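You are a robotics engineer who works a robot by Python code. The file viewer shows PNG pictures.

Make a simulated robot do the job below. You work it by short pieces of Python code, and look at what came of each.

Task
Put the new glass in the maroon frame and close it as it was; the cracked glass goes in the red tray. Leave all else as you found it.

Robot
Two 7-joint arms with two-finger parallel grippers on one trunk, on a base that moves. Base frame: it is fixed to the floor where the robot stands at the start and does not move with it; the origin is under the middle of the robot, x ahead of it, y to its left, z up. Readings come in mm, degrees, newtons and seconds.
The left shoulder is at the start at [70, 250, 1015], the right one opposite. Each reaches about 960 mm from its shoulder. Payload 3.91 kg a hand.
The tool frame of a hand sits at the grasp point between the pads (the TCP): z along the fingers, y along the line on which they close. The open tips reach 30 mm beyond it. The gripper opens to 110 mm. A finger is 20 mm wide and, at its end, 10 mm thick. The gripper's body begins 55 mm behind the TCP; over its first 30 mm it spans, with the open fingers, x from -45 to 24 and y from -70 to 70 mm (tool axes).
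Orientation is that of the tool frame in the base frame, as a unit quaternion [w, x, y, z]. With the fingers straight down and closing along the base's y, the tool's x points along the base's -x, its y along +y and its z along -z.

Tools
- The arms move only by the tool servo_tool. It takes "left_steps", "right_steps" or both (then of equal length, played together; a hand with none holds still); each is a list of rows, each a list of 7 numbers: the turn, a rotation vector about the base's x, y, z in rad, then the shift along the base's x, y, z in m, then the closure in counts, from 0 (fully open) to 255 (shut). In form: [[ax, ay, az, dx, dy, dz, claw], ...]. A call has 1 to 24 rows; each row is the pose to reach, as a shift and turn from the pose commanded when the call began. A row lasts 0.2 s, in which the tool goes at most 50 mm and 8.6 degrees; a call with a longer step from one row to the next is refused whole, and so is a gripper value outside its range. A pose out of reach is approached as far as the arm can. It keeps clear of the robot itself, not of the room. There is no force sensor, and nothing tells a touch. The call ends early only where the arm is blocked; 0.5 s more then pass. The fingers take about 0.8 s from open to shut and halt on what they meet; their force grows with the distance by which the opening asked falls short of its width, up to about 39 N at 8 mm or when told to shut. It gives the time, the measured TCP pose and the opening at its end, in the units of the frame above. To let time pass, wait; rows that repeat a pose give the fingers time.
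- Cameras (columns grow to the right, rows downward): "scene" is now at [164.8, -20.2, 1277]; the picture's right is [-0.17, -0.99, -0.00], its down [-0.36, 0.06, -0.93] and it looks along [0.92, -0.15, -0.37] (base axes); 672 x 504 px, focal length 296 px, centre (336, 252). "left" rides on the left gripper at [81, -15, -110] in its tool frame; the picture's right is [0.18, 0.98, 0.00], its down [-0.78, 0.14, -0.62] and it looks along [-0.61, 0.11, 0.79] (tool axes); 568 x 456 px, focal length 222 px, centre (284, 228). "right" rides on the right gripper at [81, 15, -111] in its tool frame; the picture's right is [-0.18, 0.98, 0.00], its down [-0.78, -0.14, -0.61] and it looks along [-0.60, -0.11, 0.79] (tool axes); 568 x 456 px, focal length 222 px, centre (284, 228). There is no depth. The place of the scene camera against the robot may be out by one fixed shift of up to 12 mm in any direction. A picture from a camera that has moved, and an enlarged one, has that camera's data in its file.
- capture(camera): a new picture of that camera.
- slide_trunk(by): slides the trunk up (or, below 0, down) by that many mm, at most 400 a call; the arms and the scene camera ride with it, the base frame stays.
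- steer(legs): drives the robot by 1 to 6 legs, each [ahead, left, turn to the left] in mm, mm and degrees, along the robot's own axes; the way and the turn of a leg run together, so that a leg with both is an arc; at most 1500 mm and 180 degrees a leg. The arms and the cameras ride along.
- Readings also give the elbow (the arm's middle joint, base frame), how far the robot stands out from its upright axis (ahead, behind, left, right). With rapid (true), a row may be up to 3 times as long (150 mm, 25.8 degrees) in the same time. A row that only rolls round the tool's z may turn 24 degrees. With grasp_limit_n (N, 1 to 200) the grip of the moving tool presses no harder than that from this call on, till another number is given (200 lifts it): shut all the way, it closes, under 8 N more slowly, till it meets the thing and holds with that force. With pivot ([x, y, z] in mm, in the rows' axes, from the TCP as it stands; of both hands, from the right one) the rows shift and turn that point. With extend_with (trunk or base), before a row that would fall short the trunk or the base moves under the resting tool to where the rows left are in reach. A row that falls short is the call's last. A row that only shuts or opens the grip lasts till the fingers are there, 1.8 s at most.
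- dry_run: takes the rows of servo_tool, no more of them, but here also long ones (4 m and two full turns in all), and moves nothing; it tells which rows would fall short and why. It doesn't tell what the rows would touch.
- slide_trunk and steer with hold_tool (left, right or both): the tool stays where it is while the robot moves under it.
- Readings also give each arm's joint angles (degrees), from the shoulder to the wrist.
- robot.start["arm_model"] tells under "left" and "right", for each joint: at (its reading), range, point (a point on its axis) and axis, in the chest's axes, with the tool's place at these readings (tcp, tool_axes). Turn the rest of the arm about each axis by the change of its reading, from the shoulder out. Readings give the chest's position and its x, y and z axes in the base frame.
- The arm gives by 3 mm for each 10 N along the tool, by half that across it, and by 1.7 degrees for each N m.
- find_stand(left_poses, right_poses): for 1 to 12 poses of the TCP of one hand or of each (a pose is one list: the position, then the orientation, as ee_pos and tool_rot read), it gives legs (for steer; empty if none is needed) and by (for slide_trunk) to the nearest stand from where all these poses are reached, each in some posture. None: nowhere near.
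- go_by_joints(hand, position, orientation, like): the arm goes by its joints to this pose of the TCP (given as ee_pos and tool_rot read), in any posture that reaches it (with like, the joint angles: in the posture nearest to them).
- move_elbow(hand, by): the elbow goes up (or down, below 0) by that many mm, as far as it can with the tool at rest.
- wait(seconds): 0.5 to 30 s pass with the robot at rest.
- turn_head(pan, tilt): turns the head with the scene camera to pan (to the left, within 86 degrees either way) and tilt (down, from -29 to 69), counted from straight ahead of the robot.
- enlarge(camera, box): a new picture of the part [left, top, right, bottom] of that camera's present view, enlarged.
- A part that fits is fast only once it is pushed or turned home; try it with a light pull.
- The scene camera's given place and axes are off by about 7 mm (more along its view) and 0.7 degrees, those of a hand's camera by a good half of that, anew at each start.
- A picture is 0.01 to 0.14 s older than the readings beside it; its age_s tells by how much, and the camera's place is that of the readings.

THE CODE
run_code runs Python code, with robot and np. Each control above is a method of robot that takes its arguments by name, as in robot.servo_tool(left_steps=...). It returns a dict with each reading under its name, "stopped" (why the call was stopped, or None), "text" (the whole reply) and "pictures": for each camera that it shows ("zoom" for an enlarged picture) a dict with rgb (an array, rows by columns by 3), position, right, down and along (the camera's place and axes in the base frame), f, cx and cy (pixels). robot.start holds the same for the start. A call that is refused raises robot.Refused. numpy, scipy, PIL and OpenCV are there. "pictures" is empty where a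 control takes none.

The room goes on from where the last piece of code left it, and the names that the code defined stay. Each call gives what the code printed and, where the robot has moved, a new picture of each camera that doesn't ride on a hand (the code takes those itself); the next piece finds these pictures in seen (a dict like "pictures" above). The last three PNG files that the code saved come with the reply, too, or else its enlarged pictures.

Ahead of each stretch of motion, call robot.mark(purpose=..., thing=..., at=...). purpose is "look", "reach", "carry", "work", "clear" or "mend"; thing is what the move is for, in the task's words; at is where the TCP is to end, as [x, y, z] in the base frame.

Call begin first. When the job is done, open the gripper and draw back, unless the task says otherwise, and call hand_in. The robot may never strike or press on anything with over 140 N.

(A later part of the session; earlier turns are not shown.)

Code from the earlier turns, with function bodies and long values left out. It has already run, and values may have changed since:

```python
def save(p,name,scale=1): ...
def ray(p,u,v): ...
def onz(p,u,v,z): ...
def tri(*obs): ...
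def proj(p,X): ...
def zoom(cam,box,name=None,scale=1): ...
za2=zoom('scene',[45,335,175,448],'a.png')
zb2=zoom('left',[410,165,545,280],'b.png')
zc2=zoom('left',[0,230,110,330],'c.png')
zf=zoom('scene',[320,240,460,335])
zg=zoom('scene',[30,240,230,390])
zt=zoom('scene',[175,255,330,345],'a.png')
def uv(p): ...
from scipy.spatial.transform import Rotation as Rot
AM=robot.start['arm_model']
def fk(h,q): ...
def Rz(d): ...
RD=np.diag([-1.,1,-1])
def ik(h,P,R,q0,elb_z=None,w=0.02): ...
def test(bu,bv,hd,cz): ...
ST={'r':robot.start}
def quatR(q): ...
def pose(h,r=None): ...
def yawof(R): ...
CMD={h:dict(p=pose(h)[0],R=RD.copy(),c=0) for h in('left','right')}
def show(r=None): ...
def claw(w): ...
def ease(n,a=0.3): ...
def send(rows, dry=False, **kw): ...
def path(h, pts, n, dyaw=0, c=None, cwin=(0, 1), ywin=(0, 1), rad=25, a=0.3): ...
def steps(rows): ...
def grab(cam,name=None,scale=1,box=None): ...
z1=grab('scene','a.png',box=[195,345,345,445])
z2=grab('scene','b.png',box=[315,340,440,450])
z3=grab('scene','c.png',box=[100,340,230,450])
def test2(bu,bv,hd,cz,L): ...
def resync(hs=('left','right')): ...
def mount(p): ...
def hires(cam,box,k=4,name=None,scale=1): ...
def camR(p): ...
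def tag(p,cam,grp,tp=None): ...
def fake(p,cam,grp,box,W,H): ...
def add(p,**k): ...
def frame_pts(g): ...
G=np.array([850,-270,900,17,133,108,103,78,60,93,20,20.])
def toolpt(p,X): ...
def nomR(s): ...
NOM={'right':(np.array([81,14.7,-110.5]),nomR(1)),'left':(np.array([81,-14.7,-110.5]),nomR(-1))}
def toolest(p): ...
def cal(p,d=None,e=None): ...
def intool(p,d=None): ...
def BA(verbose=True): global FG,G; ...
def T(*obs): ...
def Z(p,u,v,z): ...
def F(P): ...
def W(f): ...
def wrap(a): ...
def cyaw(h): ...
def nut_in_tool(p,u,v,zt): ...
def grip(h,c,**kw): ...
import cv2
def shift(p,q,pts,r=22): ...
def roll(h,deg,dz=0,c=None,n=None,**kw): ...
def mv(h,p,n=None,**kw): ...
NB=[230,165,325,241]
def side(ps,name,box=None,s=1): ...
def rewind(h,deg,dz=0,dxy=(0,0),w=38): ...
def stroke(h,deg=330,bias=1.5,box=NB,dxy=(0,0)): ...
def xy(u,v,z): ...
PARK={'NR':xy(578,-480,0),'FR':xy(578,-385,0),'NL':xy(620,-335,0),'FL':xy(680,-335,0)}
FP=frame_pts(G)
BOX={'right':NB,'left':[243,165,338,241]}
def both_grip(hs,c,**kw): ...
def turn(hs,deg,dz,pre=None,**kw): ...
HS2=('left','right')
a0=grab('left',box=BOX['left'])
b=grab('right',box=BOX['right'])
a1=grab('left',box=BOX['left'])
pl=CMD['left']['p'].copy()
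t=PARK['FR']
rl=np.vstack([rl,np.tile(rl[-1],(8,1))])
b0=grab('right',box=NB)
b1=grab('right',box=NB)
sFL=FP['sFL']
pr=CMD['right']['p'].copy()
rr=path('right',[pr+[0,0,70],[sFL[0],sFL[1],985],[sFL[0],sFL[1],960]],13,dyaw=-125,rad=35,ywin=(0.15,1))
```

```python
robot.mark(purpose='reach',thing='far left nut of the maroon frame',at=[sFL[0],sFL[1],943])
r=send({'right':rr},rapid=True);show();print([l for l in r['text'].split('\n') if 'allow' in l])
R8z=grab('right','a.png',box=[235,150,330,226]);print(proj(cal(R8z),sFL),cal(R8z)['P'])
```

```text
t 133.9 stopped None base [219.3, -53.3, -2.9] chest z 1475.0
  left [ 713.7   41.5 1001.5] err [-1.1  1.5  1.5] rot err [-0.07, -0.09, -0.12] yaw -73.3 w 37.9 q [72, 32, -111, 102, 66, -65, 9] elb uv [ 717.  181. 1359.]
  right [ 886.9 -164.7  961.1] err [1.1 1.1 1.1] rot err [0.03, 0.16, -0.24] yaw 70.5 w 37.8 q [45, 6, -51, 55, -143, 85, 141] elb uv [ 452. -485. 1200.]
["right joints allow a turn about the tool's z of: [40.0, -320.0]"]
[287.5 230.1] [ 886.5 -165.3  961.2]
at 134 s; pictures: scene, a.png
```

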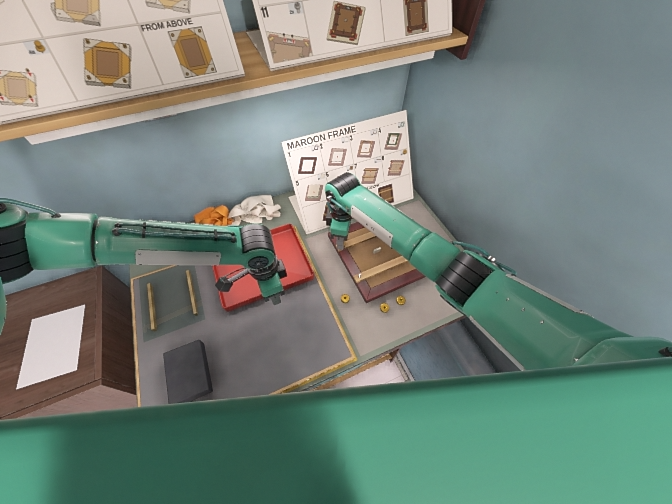

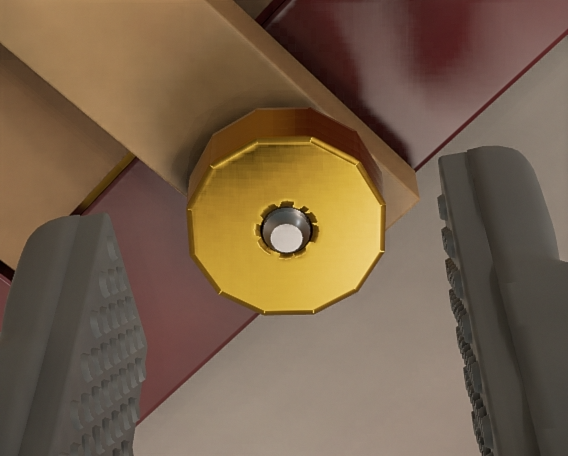

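```python
r=send({'right':path('right',[[sFL[0],sFL[1],943]],3,dyaw=-12)});b=grab('right',box=NB)
robot.mark(purpose='work',thing='far left nut: unscrew',at=[sFL[0],sFL[1],947])
H1=('right',)
both_grip(H1,255);a0=grab('right',box=NB)
SB=hires('scene',[320,200,440,315],6)
turn(H1,25,0.07)
SC=hires('scene',[320,200,440,315],6);sh=shift(SB,SC,[(273,615),(301,527),(219,492),(150,592)]);print(sh)
if max(abs(s[0])+abs(s[1]) for s in sh)<6:
    turn(H1,300,0.83);a1=grab('right',box=NB);show()
    side([b,a0,a1],'a.png',[110,40,450,330],1.1)
```

```text
[(0, 0, 1.0), (0, 0, 0.91), (0, 0, 0.99), (0, 0, 0.95)]
t 140.4 stopped None base [219.3, -53.2, -2.9] chest z 1476.0
  left [ 713.8   41.7 1001.4] err [-1.   1.7  1.4] rot err [-0.09, 0.07, -0.12] yaw -73.3 w 37.9 q [72, 32, -111, 102, 66, -65, 9] elb uv [ 717.  181. 1359.]
  right [ 885.8 -166.1  943.2] err [-0.  -0.3 -0.7] rot err [0.14, -0.09, -0.05] yaw 23.7 w 24.7 q [61, 11, -91, 53, -110, 68, -161] elb uv [ 492. -531. 1283.]
at 140 s; pictures: scene, a.png
```

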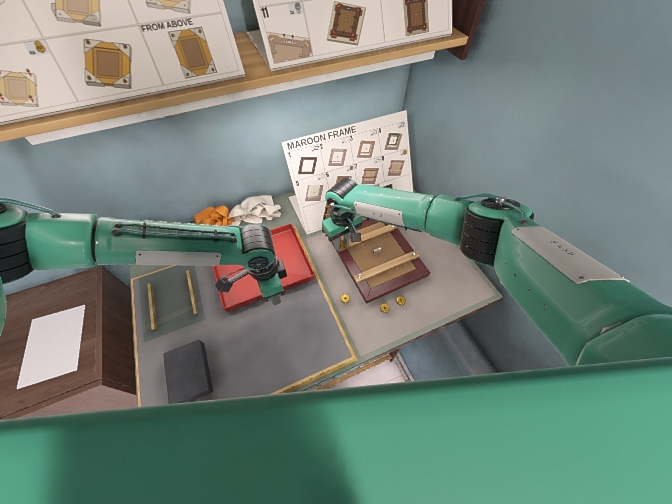

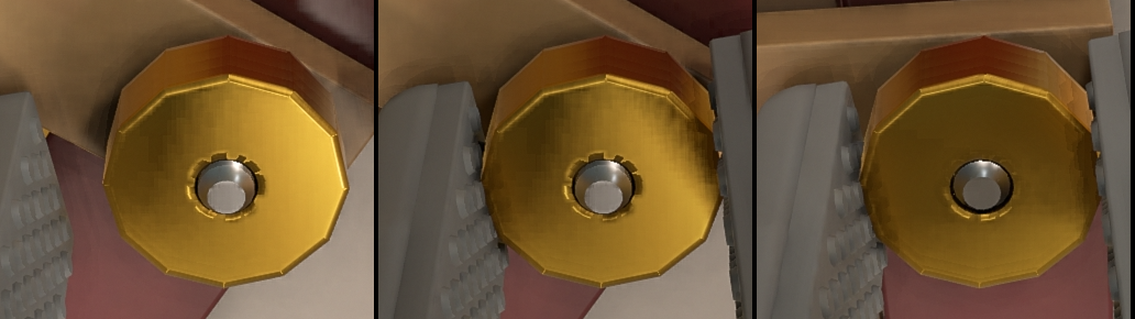

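```python
for k in range(4):
    turn(H1,-325,0,pre=claw(38));both_grip(H1,255);a0=grab('right',box=NB)
    turn(H1,325,0.9+(1.8 if k==3 else 0));a1=grab('right',box=NB)
    print(k,ST['r']['right_gripper_width'],(pose('right')[0]-CMD['right']['p']).round(1))
show();side([a0,a1],'a.png',[110,40,450,330],1.5)
```

```text
0 23.3 [-1.1 -0.5 -0.6]
1 23.0 [0.5 0.5 0.8]
2 23.1 [0.3 0.8 1.4]
3 23.4 [-0.3  0.4  0.9]
t 179.9 stopped None base [219.3, -53.3, -2.9] chest z 1474.3
  left [ 714.    41.3 1001.5] err [-0.8  1.3  1.5] rot err [-0.09, 0.07, -0.12] yaw -73.3 w 37.9 q [72, 32, -111, 102, 66, -65, 9] elb uv [ 719.  183. 1358.]
  right [ 885.5 -165.4  950.2] err [-0.3  0.4  0.9] rot err [0.11, 0.02, 0.09] yaw 23.8 w 23.4 q [62, 12, -91, 54, -110, 68, -160] elb uv [ 494. -538. 1286.]
at 180 s; pictures: scene, a.png
```

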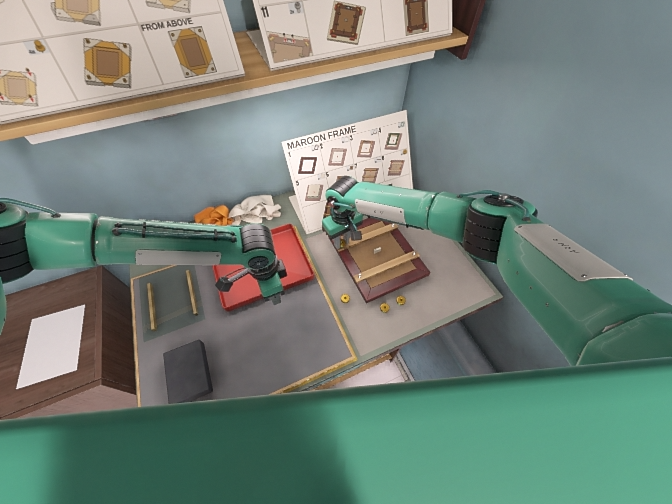

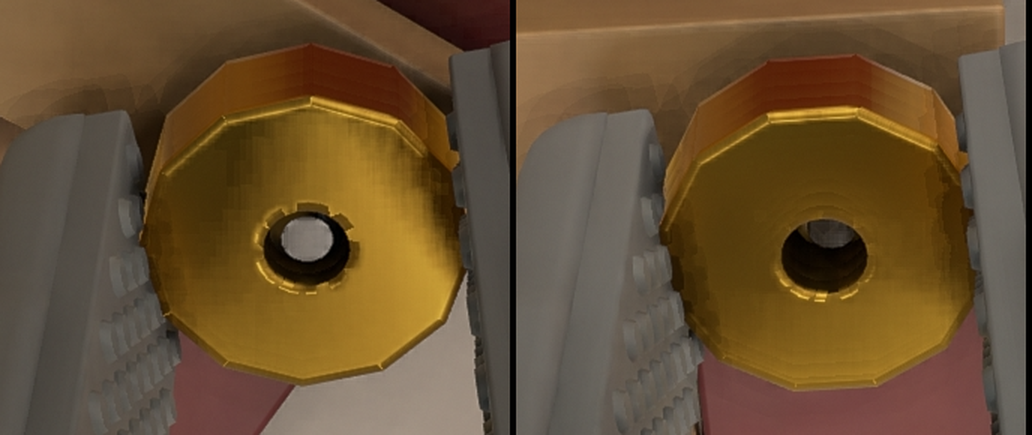

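```python
PARK['FL']=xy(578,-370,0);t=PARK['FL'];pr=CMD['right']['p'].copy()
rr=path('right',[pr+[0,0,42],[t[0],t[1],pr[2]+35],[t[0],t[1],911.6]],17,dyaw=-188,rad=22,ywin=(0.1,0.85));print(steps(rr),send({'right':rr},dry=True))
robot.mark(purpose='carry',thing='far left nut to the paper',at=[t[0],t[1],911.6])
r=send({'right':rr},rapid=True);show()
robot.mark(purpose='clear',thing='far left nut',at=[t[0],t[1],911.6])
grip('right',claw(38));b1=grab('right',box=NB)
bN=W([-G[8],0,0]);bF=W([G[8],0,0]);pr=CMD['right']['p'].copy()
rr=path('right',[pr+[0,0,65],[bN[0],bN[1],975],[bN[0],bN[1],955]],10,dyaw=wrap(G[3]+90-cyaw('right')),rad=30,ywin=(0.2,0.95));print(steps(rr),send({'right':rr},dry=True))
robot.mark(purpose='reach',thing='near bar of the maroon frame',at=[bN[0],bN[1],933.5])
r=send({'right':rr},rapid=True);show()
R9=hires('right',[0,0,568,290],2,'a.png');S9=hires('scene',[320,200,440,315],6,'b.png')
def overlay(p,segs,name,scale=1,pts=(),box=None):
    q=cal(p);im=np.ascontiguousarray(np.asarray(p['rgb']).copy())
    if scale!=1: im=cv2.resize(im,None,fx=scale,fy=scale,interpolation=cv2.INTER_CUBIC)
    def pr(A): return tuple(int(round(x)) for x in (proj(q,A)*scale-0.5)*16)
    for A,B in segs:
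        A=np.array(A,float);B=np.array(B,float);n=max(2,int(np.linalg.norm(B-A)/4))
        for s in np.linspace(0,1,n):
            P=A+(B-A)*s
            if (P-q['position'])@q['along']>20: cv2.circle(im,pr(P),12,(0,255,255),-1,cv2.LINE_AA,4)
    for P in pts:
        if (np.array(P)-q['position'])@q['along']>20: cv2.circle(im,pr(P),24,(255,0,255),-1,cv2.LINE_AA,4)
    if box: im=im[box[1]:box[3],box[0]:box[2]]
    save({'rgb':im},name)
def fsegs(FP): return [(FP[k+a],FP[k+b]) for k in 'oi' for a,b in(('NL','NR'),('NR','FR'),('FR','FL'),('FL','NL'))]
def toolest(p):
    m,Rm=NOM[p['cam']];Rc=camR(p)@Rm.T
    R=Rot.from_matrix([Rc,p['tR'],p['cR']]).mean().as_matrix()
    pc=np.array(p['position'])-R@m
    return (pc+p['tp']+3*p['cp'])/5,R
overlay(R9,fsegs(FP),'a.png',pts=[FP['s'+k] for k in('NL','NR','FL','FR')])
```

```text
(np.float64(27.9), np.float64(21.1)) every row is in reach
t 184.4 stopped None base [219.3, -53.3, -2.9] chest z 1474.2
  left [ 714.2   41.2 1001. ] err [-0.6  1.2  1. ] rot err [-0.07, -0.09, -0.12] yaw -73.3 w 37.9 q [72, 32, -111, 102, 66, -65, 8] elb uv [ 719.  183. 1358.]
  right [ 655.4 -202.8  912.9] err [0.3 1.6 1.3] rot err [-0.24, 0.08, 0.17] yaw -164.1 w 23.4 q [30, 30, -70, 97, -141, 82, 42] elb uv [ 299. -604. 1171.]
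(np.float64(33.2), np.float64(16.9)) every row is in reach
t 187.5 stopped None base [219.3, -53.3, -2.9] chest z 1474.3
  left [ 714.    41.1 1001.2] err [-0.8  1.1  1.2] rot err [-0.07, -0.09, -0.12] yaw -73.3 w 37.9 q [72, 32, -111, 102, 66, -65, 8] elb uv [ 719.  183. 1358.]
  right [ 795.  -292.5  954.8] err [ 0.3 -0.1 -0.2] rot err [0.39, 0.14, 0.02] yaw 106.8 w 38.3 q [31, 24, -44, 81, -142, 90, 104] elb uv [ 324. -579. 1163.]
at 187 s; pictures: scene, b.png, a.png
```

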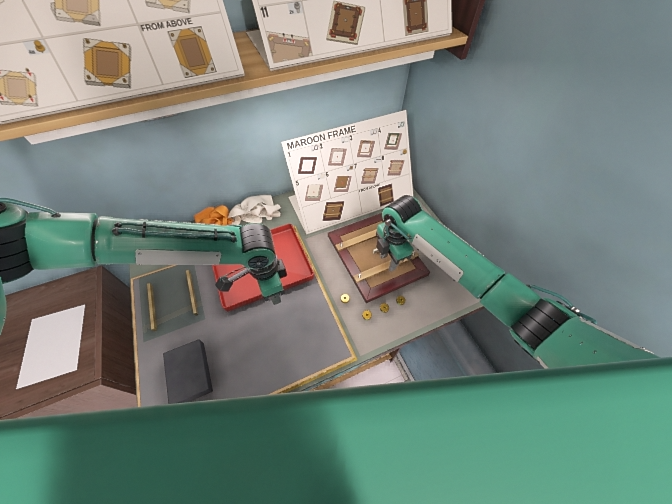

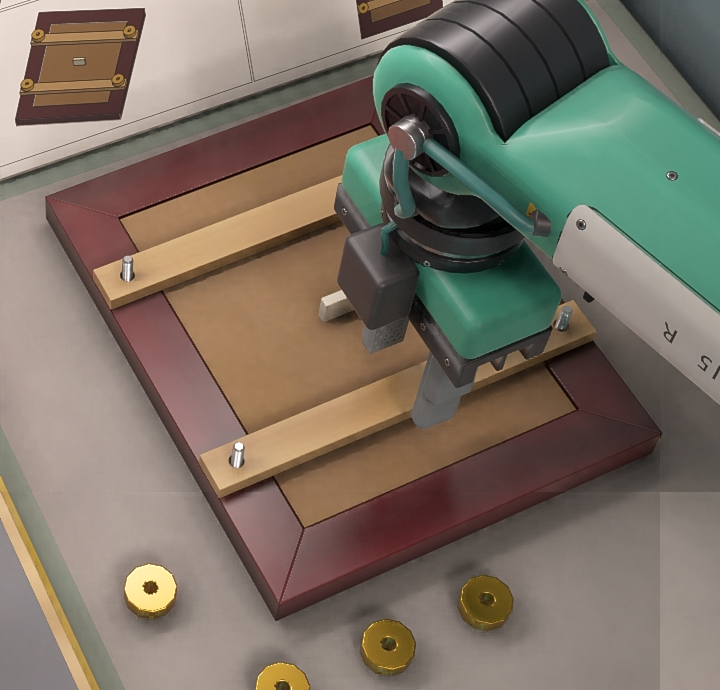

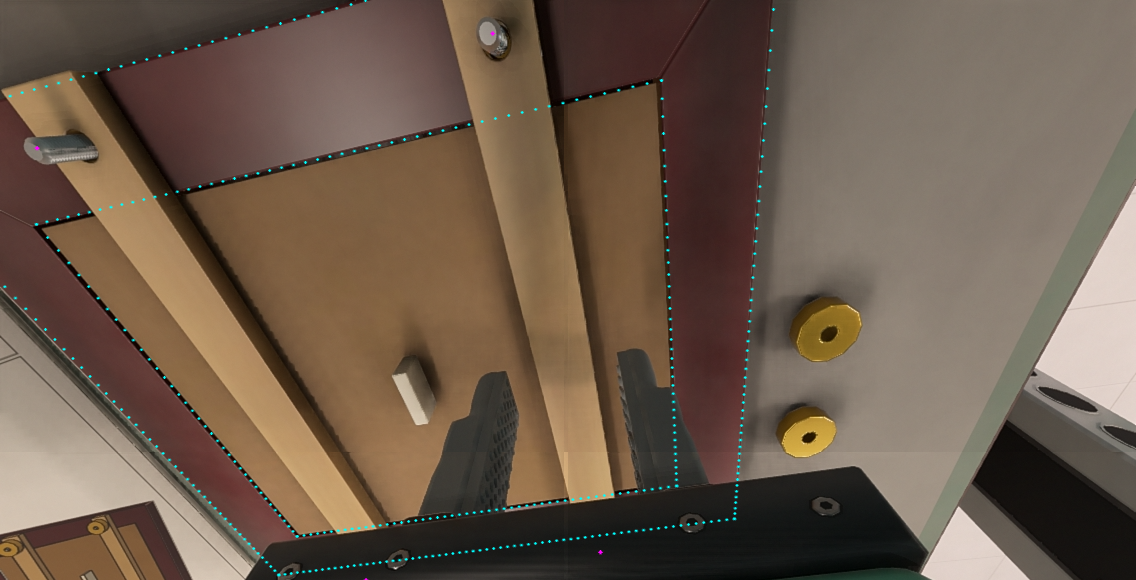

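```python
r=mv('right',[bN[0],bN[1],933.6],3);grip('right',255);show()
BAR={'N':dict(grip=CMD['right']['p'].copy(),yaw=cyaw('right'))}
BAR['N']['pic']=hires('right',[130,0,400,260],3,'a.png')
t=xy(492,-440,912.6);pr=CMD['right']['p'].copy()
robot.mark(purpose='carry',thing='near bar to the paper',at=list(t))
r=mv('right',pr+[0,0,24],4);show()
BAR['N']['pic2']=hires('right',[130,0,400,260],3,'b.png');hires('scene',[320,200,440,315],6,'c.png');
```

```text
t 189.0 stopped None base [219.3, -53.3, -2.9] chest z 1474.2
  left [ 714.2   41.1 1001. ] err [-0.6  1.1  1. ] rot err [-0.07, -0.09, -0.12] yaw -73.3 w 37.9 q [72, 32, -111, 102, 66, -65, 8] elb uv [ 719.  183. 1358.]
  right [ 794.1 -292.   934.1] err [-0.6  0.4  0.5] rot err [0.28, -0.2, 0.02] yaw 106.8 w 20.6 q [30, 24, -45, 79, -143, 87, 103] elb uv [ 326. -570. 1160.]
t 190.1 stopped None base [219.3, -53.3, -2.9] chest z 1475.8
  left [ 714.1   41.3 1001. ] err [-0.7  1.3  1. ] rot err [-0.07, -0.09, -0.12] yaw -73.3 w 37.9 q [72, 32, -111, 102, 66, -65, 8] elb uv [ 719.  183. 1358.]
  right [ 794.3 -292.9  957.1] err [-0.4 -0.5 -0.5] rot err [0.28, -0.2, 0.02] yaw 106.8 w 20.6 q [30, 24, -43, 82, -143, 90, 104] elb uv [ 324. -574. 1161.]
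at 190 s; pictures: scene, a.png, b.png, c.png
```

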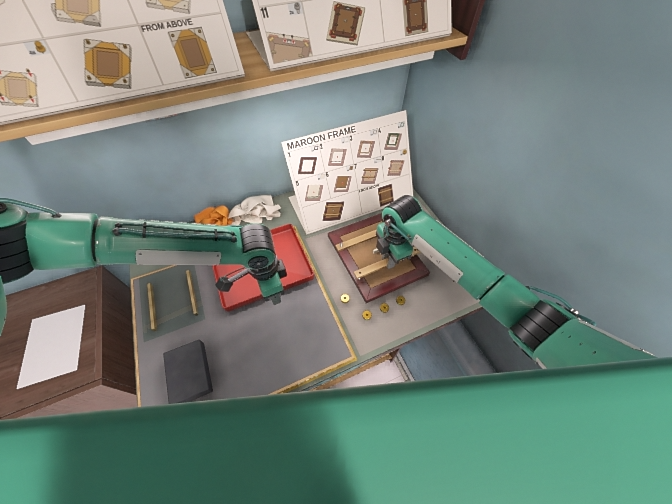

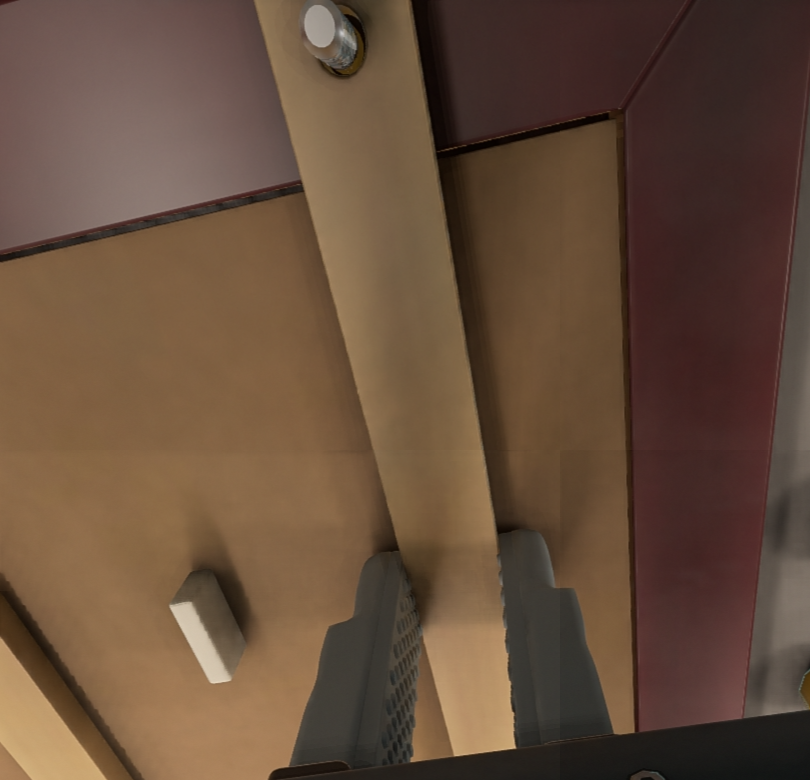

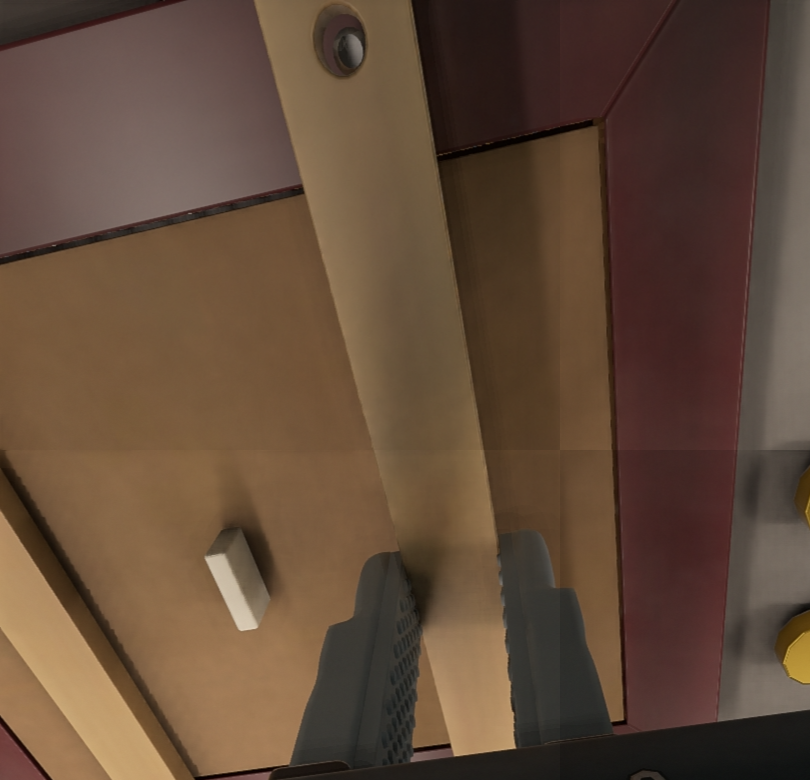

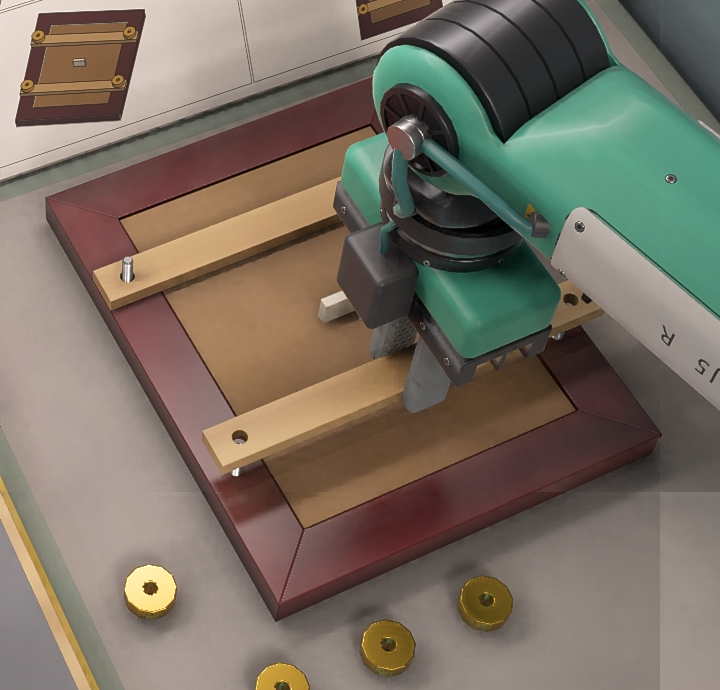

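```python
pr=CMD['right']['p'].copy();t=xy(492,-440,912.7)
rr=path('right',[[t[0],t[1],pr[2]+5],t],10,rad=35);print(steps(rr),send({'right':rr},dry=True))
r=send({'right':rr});show();BAR['N']['park']=t
robot.mark(purpose='clear',thing='near bar',at=list(t))
grip('right',claw(34));BAR['N']['pic3']=hires('right',[130,0,400,260],3,'a.png')
pr=CMD['right']['p'].copy()
rr=path('right',[pr+[0,0,62],[bF[0],bF[1],975],[bF[0],bF[1],933.6]],15,rad=28,c=claw(38),cwin=(.2,.5));print(steps(rr),send({'right':rr},dry=True))
robot.mark(purpose='reach',thing='far bar of the maroon frame',at=[bF[0],bF[1],933.6])
r=send({'right':rr});show()
hires('right',[130,0,400,260],3,'b.png');
```

```text
(np.float64(34.7), np.float64(0.0)) every row is in reach
t 192.5 stopped None base [219.3, -53.3, -2.9] chest z 1475.3
  left [ 714.    40.8 1001.1] err [-0.8  0.8  1.1] rot err [-0.07, -0.09, -0.12] yaw -73.3 w 37.9 q [72, 31, -111, 102, 66, -65, 8] elb uv [ 719.  183. 1358.]
  right [ 590.2 -295.5  912.1] err [-0.5 -0.9 -0.6] rot err [0.23, 0.12, 0.02] yaw 106.8 w 20.6 q [6, 37, -45, 108, -150, 85, 116] elb uv [ 157. -603. 1150.]
(np.float64(38.9), np.float64(0.0)) every row is in reach
t 196.6 stopped None base [219.3, -53.3, -2.9] chest z 1475.2
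  left [ 714.2   41.6 1001. ] err [-0.6  1.6  1. ] rot err [-0.09, 0.07, -0.12] yaw -73.3 w 37.9 q [72, 32, -111, 102, 66, -65, 9] elb uv [ 719.  183. 1358.]
  right [ 913.1 -257.6  933.8] err [-0.2 -1.1  0.2] rot err [0.32, 0.05, 0.02] yaw 106.8 w 37.7 q [46, 9, -46, 45, -142, 79, 94] elb uv [ 449. -508. 1211.]
at 197 s; pictures: scene, a.png, b.png
```

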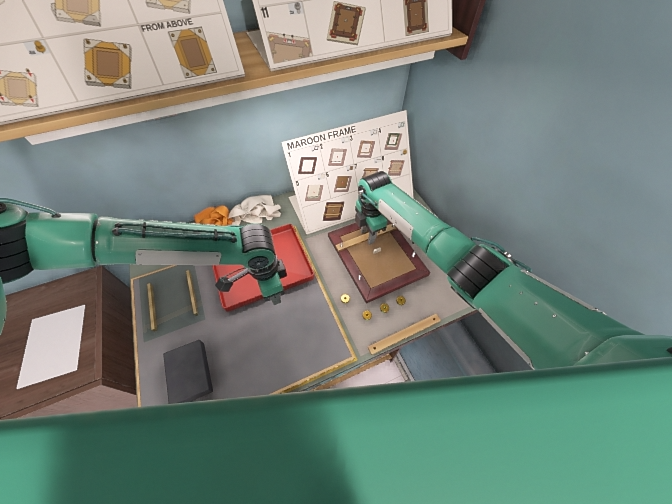

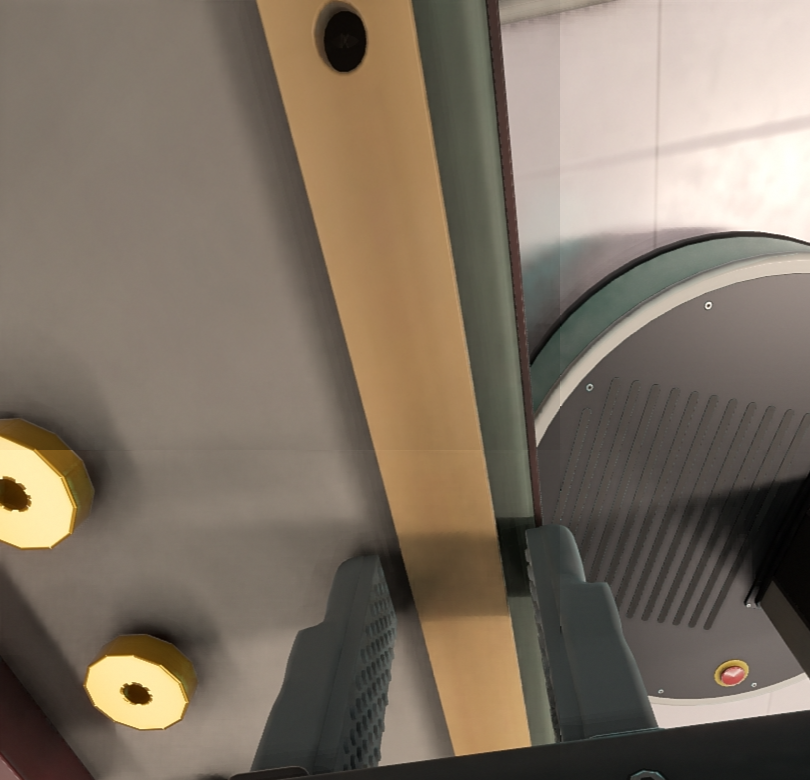

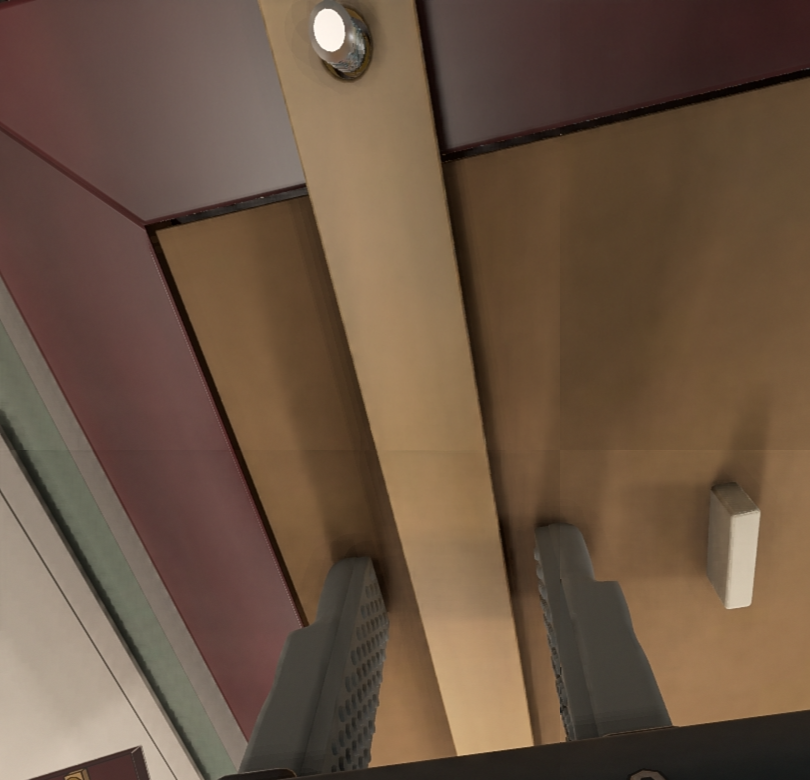

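```python
grip('right',255);BAR['F']=dict(grip=CMD['right']['p'].copy(),yaw=cyaw('right'));BAR['F']['pic']=hires('right',[130,0,400,260],3)
pr=CMD['right']['p'].copy();t=xy(534,-446,912.7);BAR['F']['park']=t
robot.mark(purpose='carry',thing='far bar to the paper',at=list(t))
r1=path('right',[pr+[0,0,42],[t[0],t[1],pr[2]+42],t],19,rad=16,a=0.35);print(steps(r1),(r1[:7,3:6]*1000).round(1))
r=send({'right':r1});show()
robot.mark(purpose='clear',thing='far bar',at=list(t))
grip('right',claw(33));BAR['F']['pic3']=hires('right',[130,0,400,260],3,'a.png')
S10=hires('scene',[320,200,440,315],6,'b.png')
```

```text
(np.float64(30.4), np.float64(0.0)) [[  0.    0.    2.3]
 [  0.    0.    9.2]
 [  0.    0.   20.6]
 [ -2.5  -0.3  36.2]
 [-21.1  -2.5  42. ]
 [-46.1  -5.4  42. ]
 [-75.3  -8.8  42. ]]
t 201.9 stopped None base [219.3, -53.3, -2.9] chest z 1474.8
  left [ 714.3   41.  1001. ] err [-0.5  1.   1. ] rot err [-0.07, -0.09, -0.12] yaw -73.3 w 37.9 q [72, 31, -111, 102, 66, -65, 8] elb uv [ 719.  183. 1358.]
  right [ 631.6 -289.2  913.4] err [-1.2  0.1  0.7] rot err [0.48, 0.07, 0.02] yaw 106.8 w 20.8 q [11, 34, -44, 103, -148, 86, 114] elb uv [ 189. -596. 1141.]
at 203 s; pictures: scene, a.png, b.png
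```

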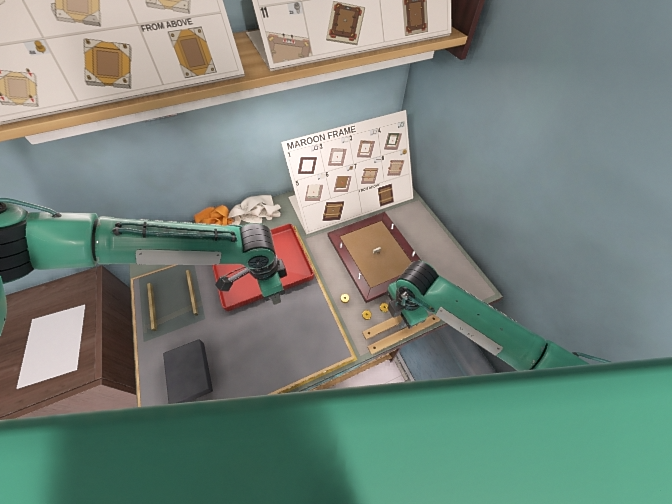

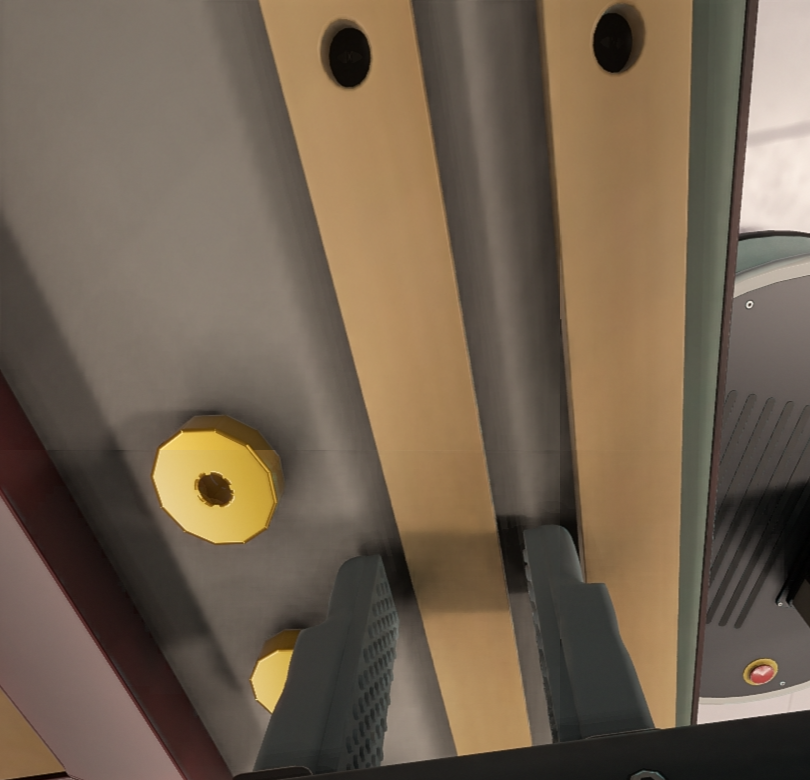

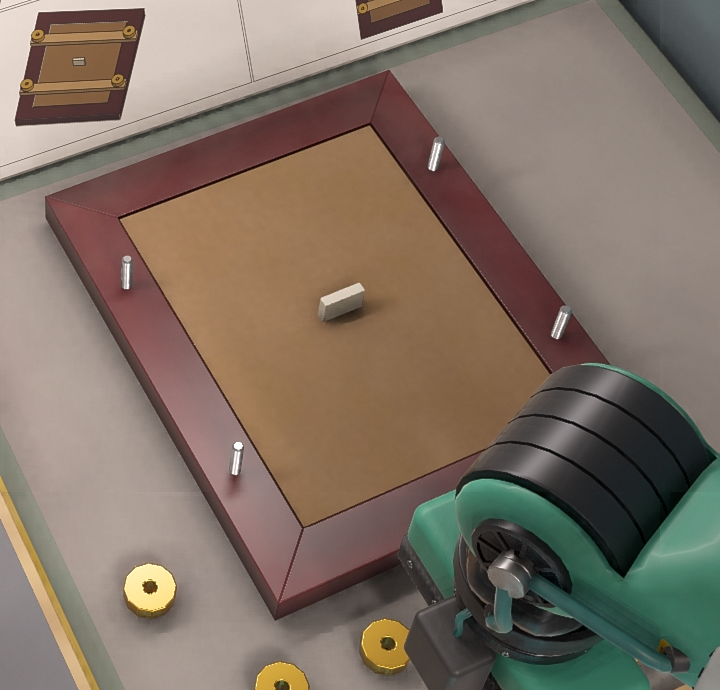

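```python
zB=grab('scene','a.png',box=[135,330,247,414]);zG=grab('scene','b.png',box=[120,260,232,344]);zH=grab('scene','c.png',box=[200,215,330,312])
print(T((za2,452,298),(zb2,180,124)),T((za2,92,402),(zb2,513,101)),T((za2,219,118),(zb2,303,411)),T((za2,473,368),(zb2,126,74)))
```

```text
(array([514.4, 204.3, 923.1]), [0.6, 0.6]) (array([491.1, 290.2, 923.8]), [0.9, 0.9]) (array([614.7, 325.3, 923.7]), [0.9, 0.9]) (array([513.6, 204.4, 893.7]), [0.4, 0.4])
at 203 s; pictures: a.png, b.png, c.png
```

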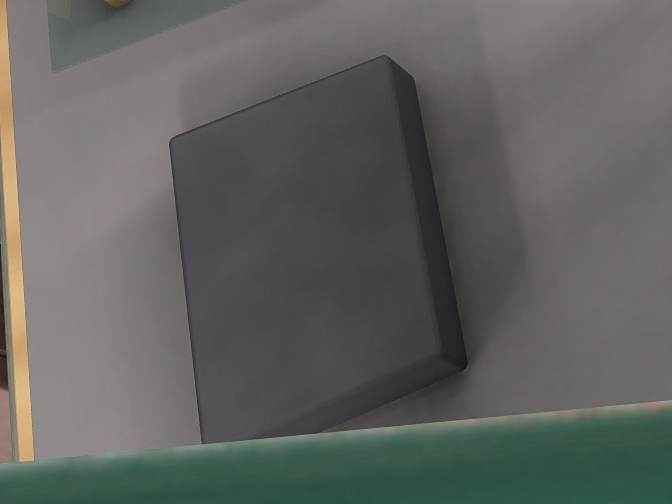

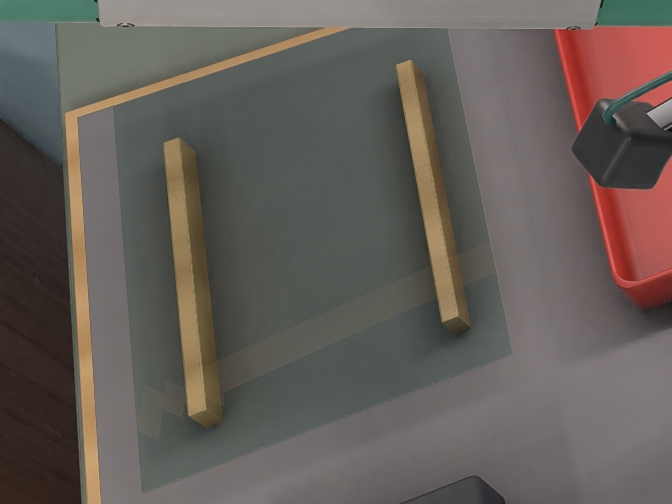

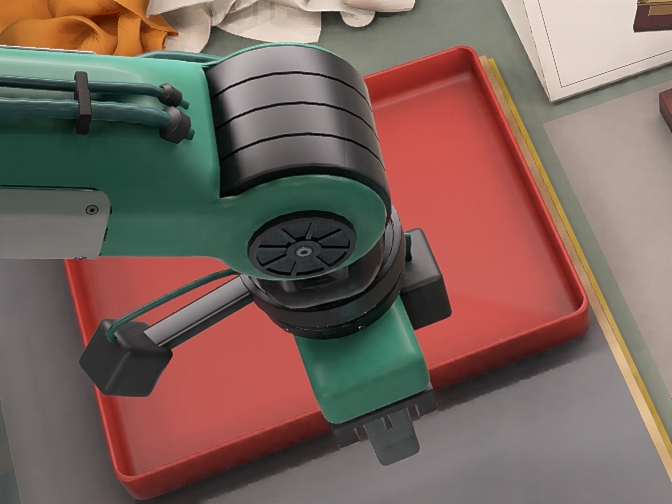

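```python
tag(zg,'scene','s0');zg['E']=zf['E'];za2['E']=zf['E'];zb2['E']=zc2['E'];z1['E']=z2['E'];z3['E']=z2['E'];tag(zt,'scene','s0');zt['E']=zf['E']
cs=[T((za2,452,298),(zb2,180,124),(zB,441,355)),T((za2,92,402),(zb2,513,101)),T((za2,219,118),(zb2,303,411),(zB,169,139)),T((za2,497,53),(zB,388,55))]
for x,e in cs: print('block',x,uv(x),e)
BC=np.mean([x for x,e in cs],0);print('centre',BC,uv(BC))
gs=[T((zg,106,389),(zG,143,492)),T((zg,444,313),(zG,512,353)),T((zg,464,159),(z3,466,270))]
for x,e in gs: print('glass',x,uv(x),e)
print('glass FL',uv(Z(z3,183,360,gs[0][0][2])))
for o in [[(zg,173,350),(zG,188,413)],[(zg,399,300),(zG,444,323)],[(zg,420,186),(zG,396,65)],[(zg,416,315),(zG,471,326)]]:
    x,e=T(*o);print('strip',uv(x),e)
for o in [[(z1,443,102),(zH,471,45)],[(z1,543,316),(zH,590,312)],[(zt,65,338),(zH,120,481)]]:
    x,e=T(*o);print('tray',uv(x),e)
fl=W([0,119.4,0]);fr=W([0,-119.4,0]);print(uv(fl),uv(fr))
def rel(h,P,yaw=None,c=None):
    return [[0,0,0 if yaw is None else np.radians(wrap(yaw-cyaw(h))),*((np.array(P)-CMD[h]['p'])/1000),CMD[h]['c'] if c is None else c]]
print(send({'left':rel('left',[fl[0],fl[1],914]),'right':rel('right',[fr[0],fr[1],914])},dry=True))
LB=[('blkL','left',(614,226,928),-90,1200),('blkR','right',(614,-13,928),90,1200),('glL','left',(845,215,940),-90,1200),('glR','right',(845,40,940),90,1200),('stackL','left',(600,-80,925),-90,1200),('stackR','right',(600,-256,925),90,1200),('trayN','left',(760,-140,930),0,1200),('trayF','right',(940,-140,930),180,1200)]
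test2(190,0,0,1400,LB)
```

```text
block [514.3 205.1 922.6] [550.2  62.1 922.6] [0.7, 0.9, 0.8]
block [490.8 290.1 923.8] [550.  150.3 923.8] [1.1, 1.1]
block [614.3 325.1 923.8] [678.3 151.5 923.8] [1.0, 1.0, 0.1]
block [637.  238.8 924.7] [677.5  62.3 924.7] [0.2, 0.2]
centre [564.1 264.8 923.7] [614.  106.6 923.7]
glass [655.4 386.9 910.4] [734.2 200.2 910.4] [0.2, 0.2]
glass [698.  236.6 908.7] [735.7  44.  908.7] [0.3, 0.3]
glass [892.4 289.4 912.3] [937.1  43.7 912.3] [0.2, 0.2]
glass FL [938.9 202.5 910.4]
strip [766.2 181.3 905.8] [0.2, 0.2]
strip [763.2  70.1 907.5] [0.1, 0.1]
strip [911.8  71.  908.7] [0.2, 0.2]
strip [764.9  63.6 893.5] [0.6, 0.6]
tray [ 943.9 -273.9  929.6] [0.3, 0.3]
tray [ 732.1 -273.   932.3] [0.1, 0.1]
tray [741.8  -8.9 921. ] [0.9, 0.9]
[ 748.1 -370.7    0. ] [ 754.4 -609.4    0. ]
every row is in reach
stand 190 0 0 1400
  blkL 0.0 [ 42.  50. -78. 113.  52. -79. -26.] elbow [ 442.  544. 1200.]
  blkR 0.1 [  50.   21.  -88.  103. -129.   86.  172.] elbow [ 548. -375. 1157.]
  glL 0.0 [ 55.  29. -71.  71.  61. -81. -51.] elbow [ 553.  431. 1200.]
  glR 0.0 [  59.    0.  -77.   52. -122.   81.  141.] elbow [ 602. -231. 1200.]
  stackL 0.0 [  60.    7. -102.   94.   59.  -78.    3.] elbow [ 602.  281. 1200.]
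  stackR 0.0 [  35.   54.  -72.  115. -129.   79.  150.] elbow [ 407. -561. 1200.]
  trayN 0.0 [ 59.  -7. -87.  57.  61. -79.  66.] elbow [ 596.  183. 1200.]
  trayF 0.0 [  58.    5.  -55.   34. -132.   80.   23.] elbow [ 602. -269. 1200.]
at 203 s; pictures: scene
```

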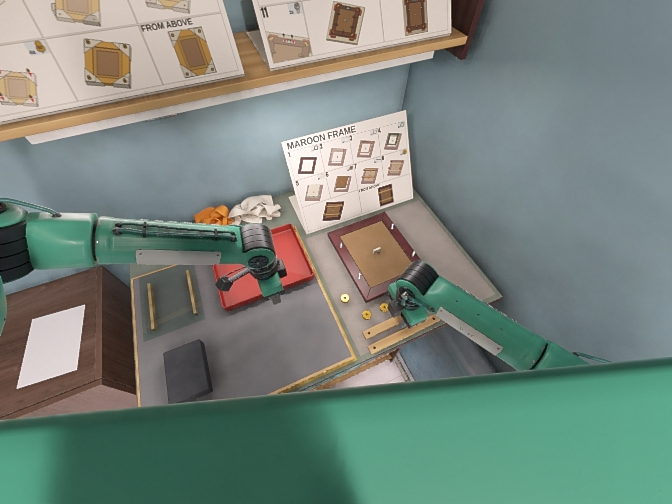

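```python
def Rhand(h,yaw,tilt):
    # yaw: heading of the carried thing's long axis; the hand's camera is outside, tips lean inward by tilt
    R=Rz(yaw+(-90 if h=='left' else 90))@RD
    return R@Rot.from_euler('y',-tilt,degrees=True).as_matrix()
print(Rhand('left',0,8)[:,2].round(2).tolist(),Rhand('right',0,8)[:,2].round(2).tolist())
def swivel_range(h,P,R,bu,bv,hd,cz):
    Pc=Rz(-hd)@(np.array(P)-[bu,bv,cz]);Rc=Rz(-hd)@R;lo,hi=np.array(AM[h]['range']).T;ok=[]
    q0=np.array([45,20,-70,80,60,-80,0.]) if h=='left' else np.array([45,20,-60,80,-130,85,100.])
    for ez in range(1040,1400,40):
        q,e,pts=ik(h,Pc,Rc,q0,elb_z=ez-cz)
        m=np.minimum(q-lo,hi-q).min()
        if e<0.5 and m>6 and abs(pts[3][2]+cz-ez)<15: ok.append(ez)
    return (ok[0],ok[-1]) if ok else None
def stand(bu,bv,hd,cz):
    o=[]
    for n,c,yaw,hw,tl,z in [('frm',(593,106),0,119,1,926),('stk',(593,106),0,92,8,960),('new',(837,122),0,92,8,936),('tray',(838,-141),90,92,8,926),('tray2',(838,-141),-90,92,8,926)]:
        for h,s in(('left',1),('right',-1)):
            P=Rz(yaw)@[0,s*hw,0]+[c[0],c[1],z];o.append((n+h[0].upper(),swivel_range(h,P,Rhand(h,yaw,tl),bu,bv,hd,cz)))
    print((bu,bv,hd,cz),o)
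for s in [(180,60,0,1400),(180,60,0,1475),(160,100,0,1400),(190,100,0,1440),(190,60,-8,1400),(190,120,-10,1420)]: stand(*s)
```

```text
[0.0, -0.14, -0.99] [0.0, 0.14, -0.99]
(180, 60, 0, 1400) [('frmL', (1040, 1360)), ('frmR', (1040, 1120)), ('stkL', (1040, 1360)), ('stkR', (1040, 1120)), ('newL', (1080, 1360)), ('newR', (1120, 1360)), ('trayL', (1160, 1240)), ('trayR', (1240, 1240)), ('tray2L', None), ('tray2R', None)]
(180, 60, 0, 1475) [('frmL', (1080, 1360)), ('frmR', (1120, 1200)), ('stkL', (1080, 1360)), ('stkR', (1120, 1200)), ('newL', (1160, 1360)), ('newR', (1200, 1360)), ('trayL', None), ('trayR', None), ('tray2L', None), ('tray2R', None)]
(160, 100, 0, 1400) [('frmL', (1040, 1360)), ('frmR', (1040, 1160)), ('stkL', (1040, 1360)), ('stkR', (1040, 1160)), ('newL', (1080, 1360)), ('newR', (1120, 1360)), ('trayL', None), ('trayR', None), ('tray2L', None), ('tray2R', None)]
(190, 100, 0, 1440) [('frmL', (1040, 1360)), ('frmR', (1080, 1160)), ('stkL', (1040, 1360)), ('stkR', (1080, 1200)), ('newL', (1120, 1360)), ('newR', (1120, 1360)), ('trayL', None), ('trayR', None), ('tray2L', None), ('tray2R', None)]
(190, 60, -8, 1400) [('frmL', (1040, 1360)), ('frmR', (1040, 1120)), ('stkL', (1040, 1360)), ('stkR', (1040, 1120)), ('newL', (1040, 1360)), ('newR', (1120, 1360)), ('trayL', (1120, 1360)), ('trayR', None), ('tray2L', None), ('tray2R', None)]
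(190, 120, -10, 1420) [('frmL', (1040, 1360)), ('frmR', (1080, 1200)), ('stkL', (1040, 1360)), ('stkR', (1040, 1240)), ('newL', (1080, 1360)), ('newR', (1160, 1360)), ('trayL', (1160, 1280)), ('trayR', None), ('tray2L', None), ('tray2R', None)]
at 203 s; pictures: none, as the robot has not moved
```

```python
for s in [(110,110,0,1400),(110,130,0,1420),(190,-40,0,1400)]: stand(*s)
TIP=np.array([-9.9,0,30.8])
def hold(h,c,yaw,hw,tilt,gap):
    # c: centre of the thing with z = height of the fingertips' inner edge
    s=1 if h=='left' else -1;R=Rhand(h,yaw,tilt)
    return np.array(c,float)+Rz(yaw)@[0,s*(hw+gap),0]-R@TIP,R
def torows(h,Ps,Rs,cs=None):
    rows=np.zeros((len(Ps),7))
    for i,(P,R) in enumerate(zip(Ps,Rs)):
        rows[i,:3]=Rot.from_matrix(R@CMD[h]['R'].T).as_rotvec();rows[i,3:6]=(P-CMD[h]['p'])/1000
    rows[:,6]=CMD[h]['c'] if cs is None else cs
    return rows
def reach(h,via,P,R,n,c=None,rwin=(0.1,0.8),cwin=(0.15,0.7),rad=30,a=0.3):
    rows=path(h,list(via)+[P],n,c=c,cwin=cwin,rad=rad,a=a);s=np.clip((ease(n,a)-rwin[0])/(rwin[1]-rwin[0]),0,1)
    rows[:,:3]=s[:,None]*Rot.from_matrix(R@CMD[h]['R'].T).as_rotvec();return rows
FC=np.array([G[0],G[1],884.6]);rows={}
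for h in HS2:
    P,R=hold(h,FC,G[3],G[5],1.5,5);p0=CMD[h]['p']
    via=([p0+[0,0,60]] if h=='right' else [])+[np.array([P[0],P[1],975])+Rz(G[3])@[0,6 if h=='left' else -6,0]]
    rows[h]=reach(h,via,P,R,14,c=claw(70),cwin=(0.25,0.7));print(h,uv(P),steps(rows[h]))
print(send(rows,dry=True))
```

```text
(110, 110, 0, 1400) [('frmL', (1040, 1360)), ('frmR', (1040, 1240)), ('stkL', (1040, 1360)), ('stkR', (1040, 1240)), ('newL', (1160, 1320)), ('newR', (1160, 1320)), ('trayL', None), ('trayR', None), ('tray2L', None), ('tray2R', None)]
(110, 130, 0, 1420) [('frmL', (1040, 1360)), ('frmR', (1080, 1280)), ('stkL', (1040, 1360)), ('stkR', (1040, 1280)), ('newL', (1160, 1320)), ('newR', (1200, 1320)), ('trayL', None), ('trayR', None), ('tray2L', None), ('tray2R', None)]
(190, -40, 0, 1400) [('frmL', (1040, 1360)), ('frmR', (1040, 1080)), ('stkL', (1040, 1360)), ('stkR', (1040, 1080)), ('newL', (1080, 1360)), ('newR', (1160, 1320)), ('trayL', (1080, 1360)), ('trayR', None), ('tray2L', None), ('tray2R', None)]
left [ 748.  -365.1  915.1] (np.float64(27.3), np.float64(0.2))
right [ 754.6 -615.   915.1] (np.float64(38.6), np.float64(0.2))
every row is in reach
at 203 s; pictures: scene
```

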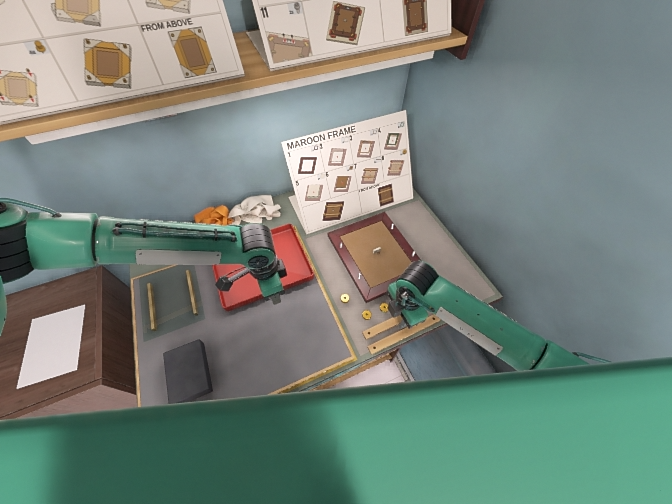

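```python
robot.mark(purpose='reach',thing='maroon frame, by its long sides',at=list(hold('right',FC,G[3],G[5],1.5,5)[0]))
r=send(rows);show()
L11=hires('left',[60,90,568,290],2);R11=hires('right',[0,90,508,290],2)
bs=[(FP['b'+a],FP['b'+b]) for a,b in(('NL','FL'),('NR','FR'))];sp=[FP['s'+k] for k in('NL','NR','FL','FR')]
overlay(L11,fsegs(FP)+bs,'a.png',1.4,sp);overlay(R11,fsegs(FP)+bs,'b.png',1.4,sp)
```

```text
t 206.3 stopped None base [219.3, -53.3, -2.9] chest z 1475.8
  left [ 817.9 -153.9  915.5] err [0.1 0.9 0.4] rot err [0.04, -0.1, -0.3] yaw -73.5 w 69.6 q [62, -2, -105, 51, 75, -61, -10] elb uv [ 664.  -40. 1284.]
  right [ 888.8 -394.6  915.7] err [-1.3 -0.5  0.6] rot err [0.05, 0.03, 0.02] yaw 106.8 w 69.8 q [42, 21, -42, 48, -137, 78, 83] elb uv [ 395. -575. 1203.]
at 206 s; pictures: scene, a.png, b.png
```

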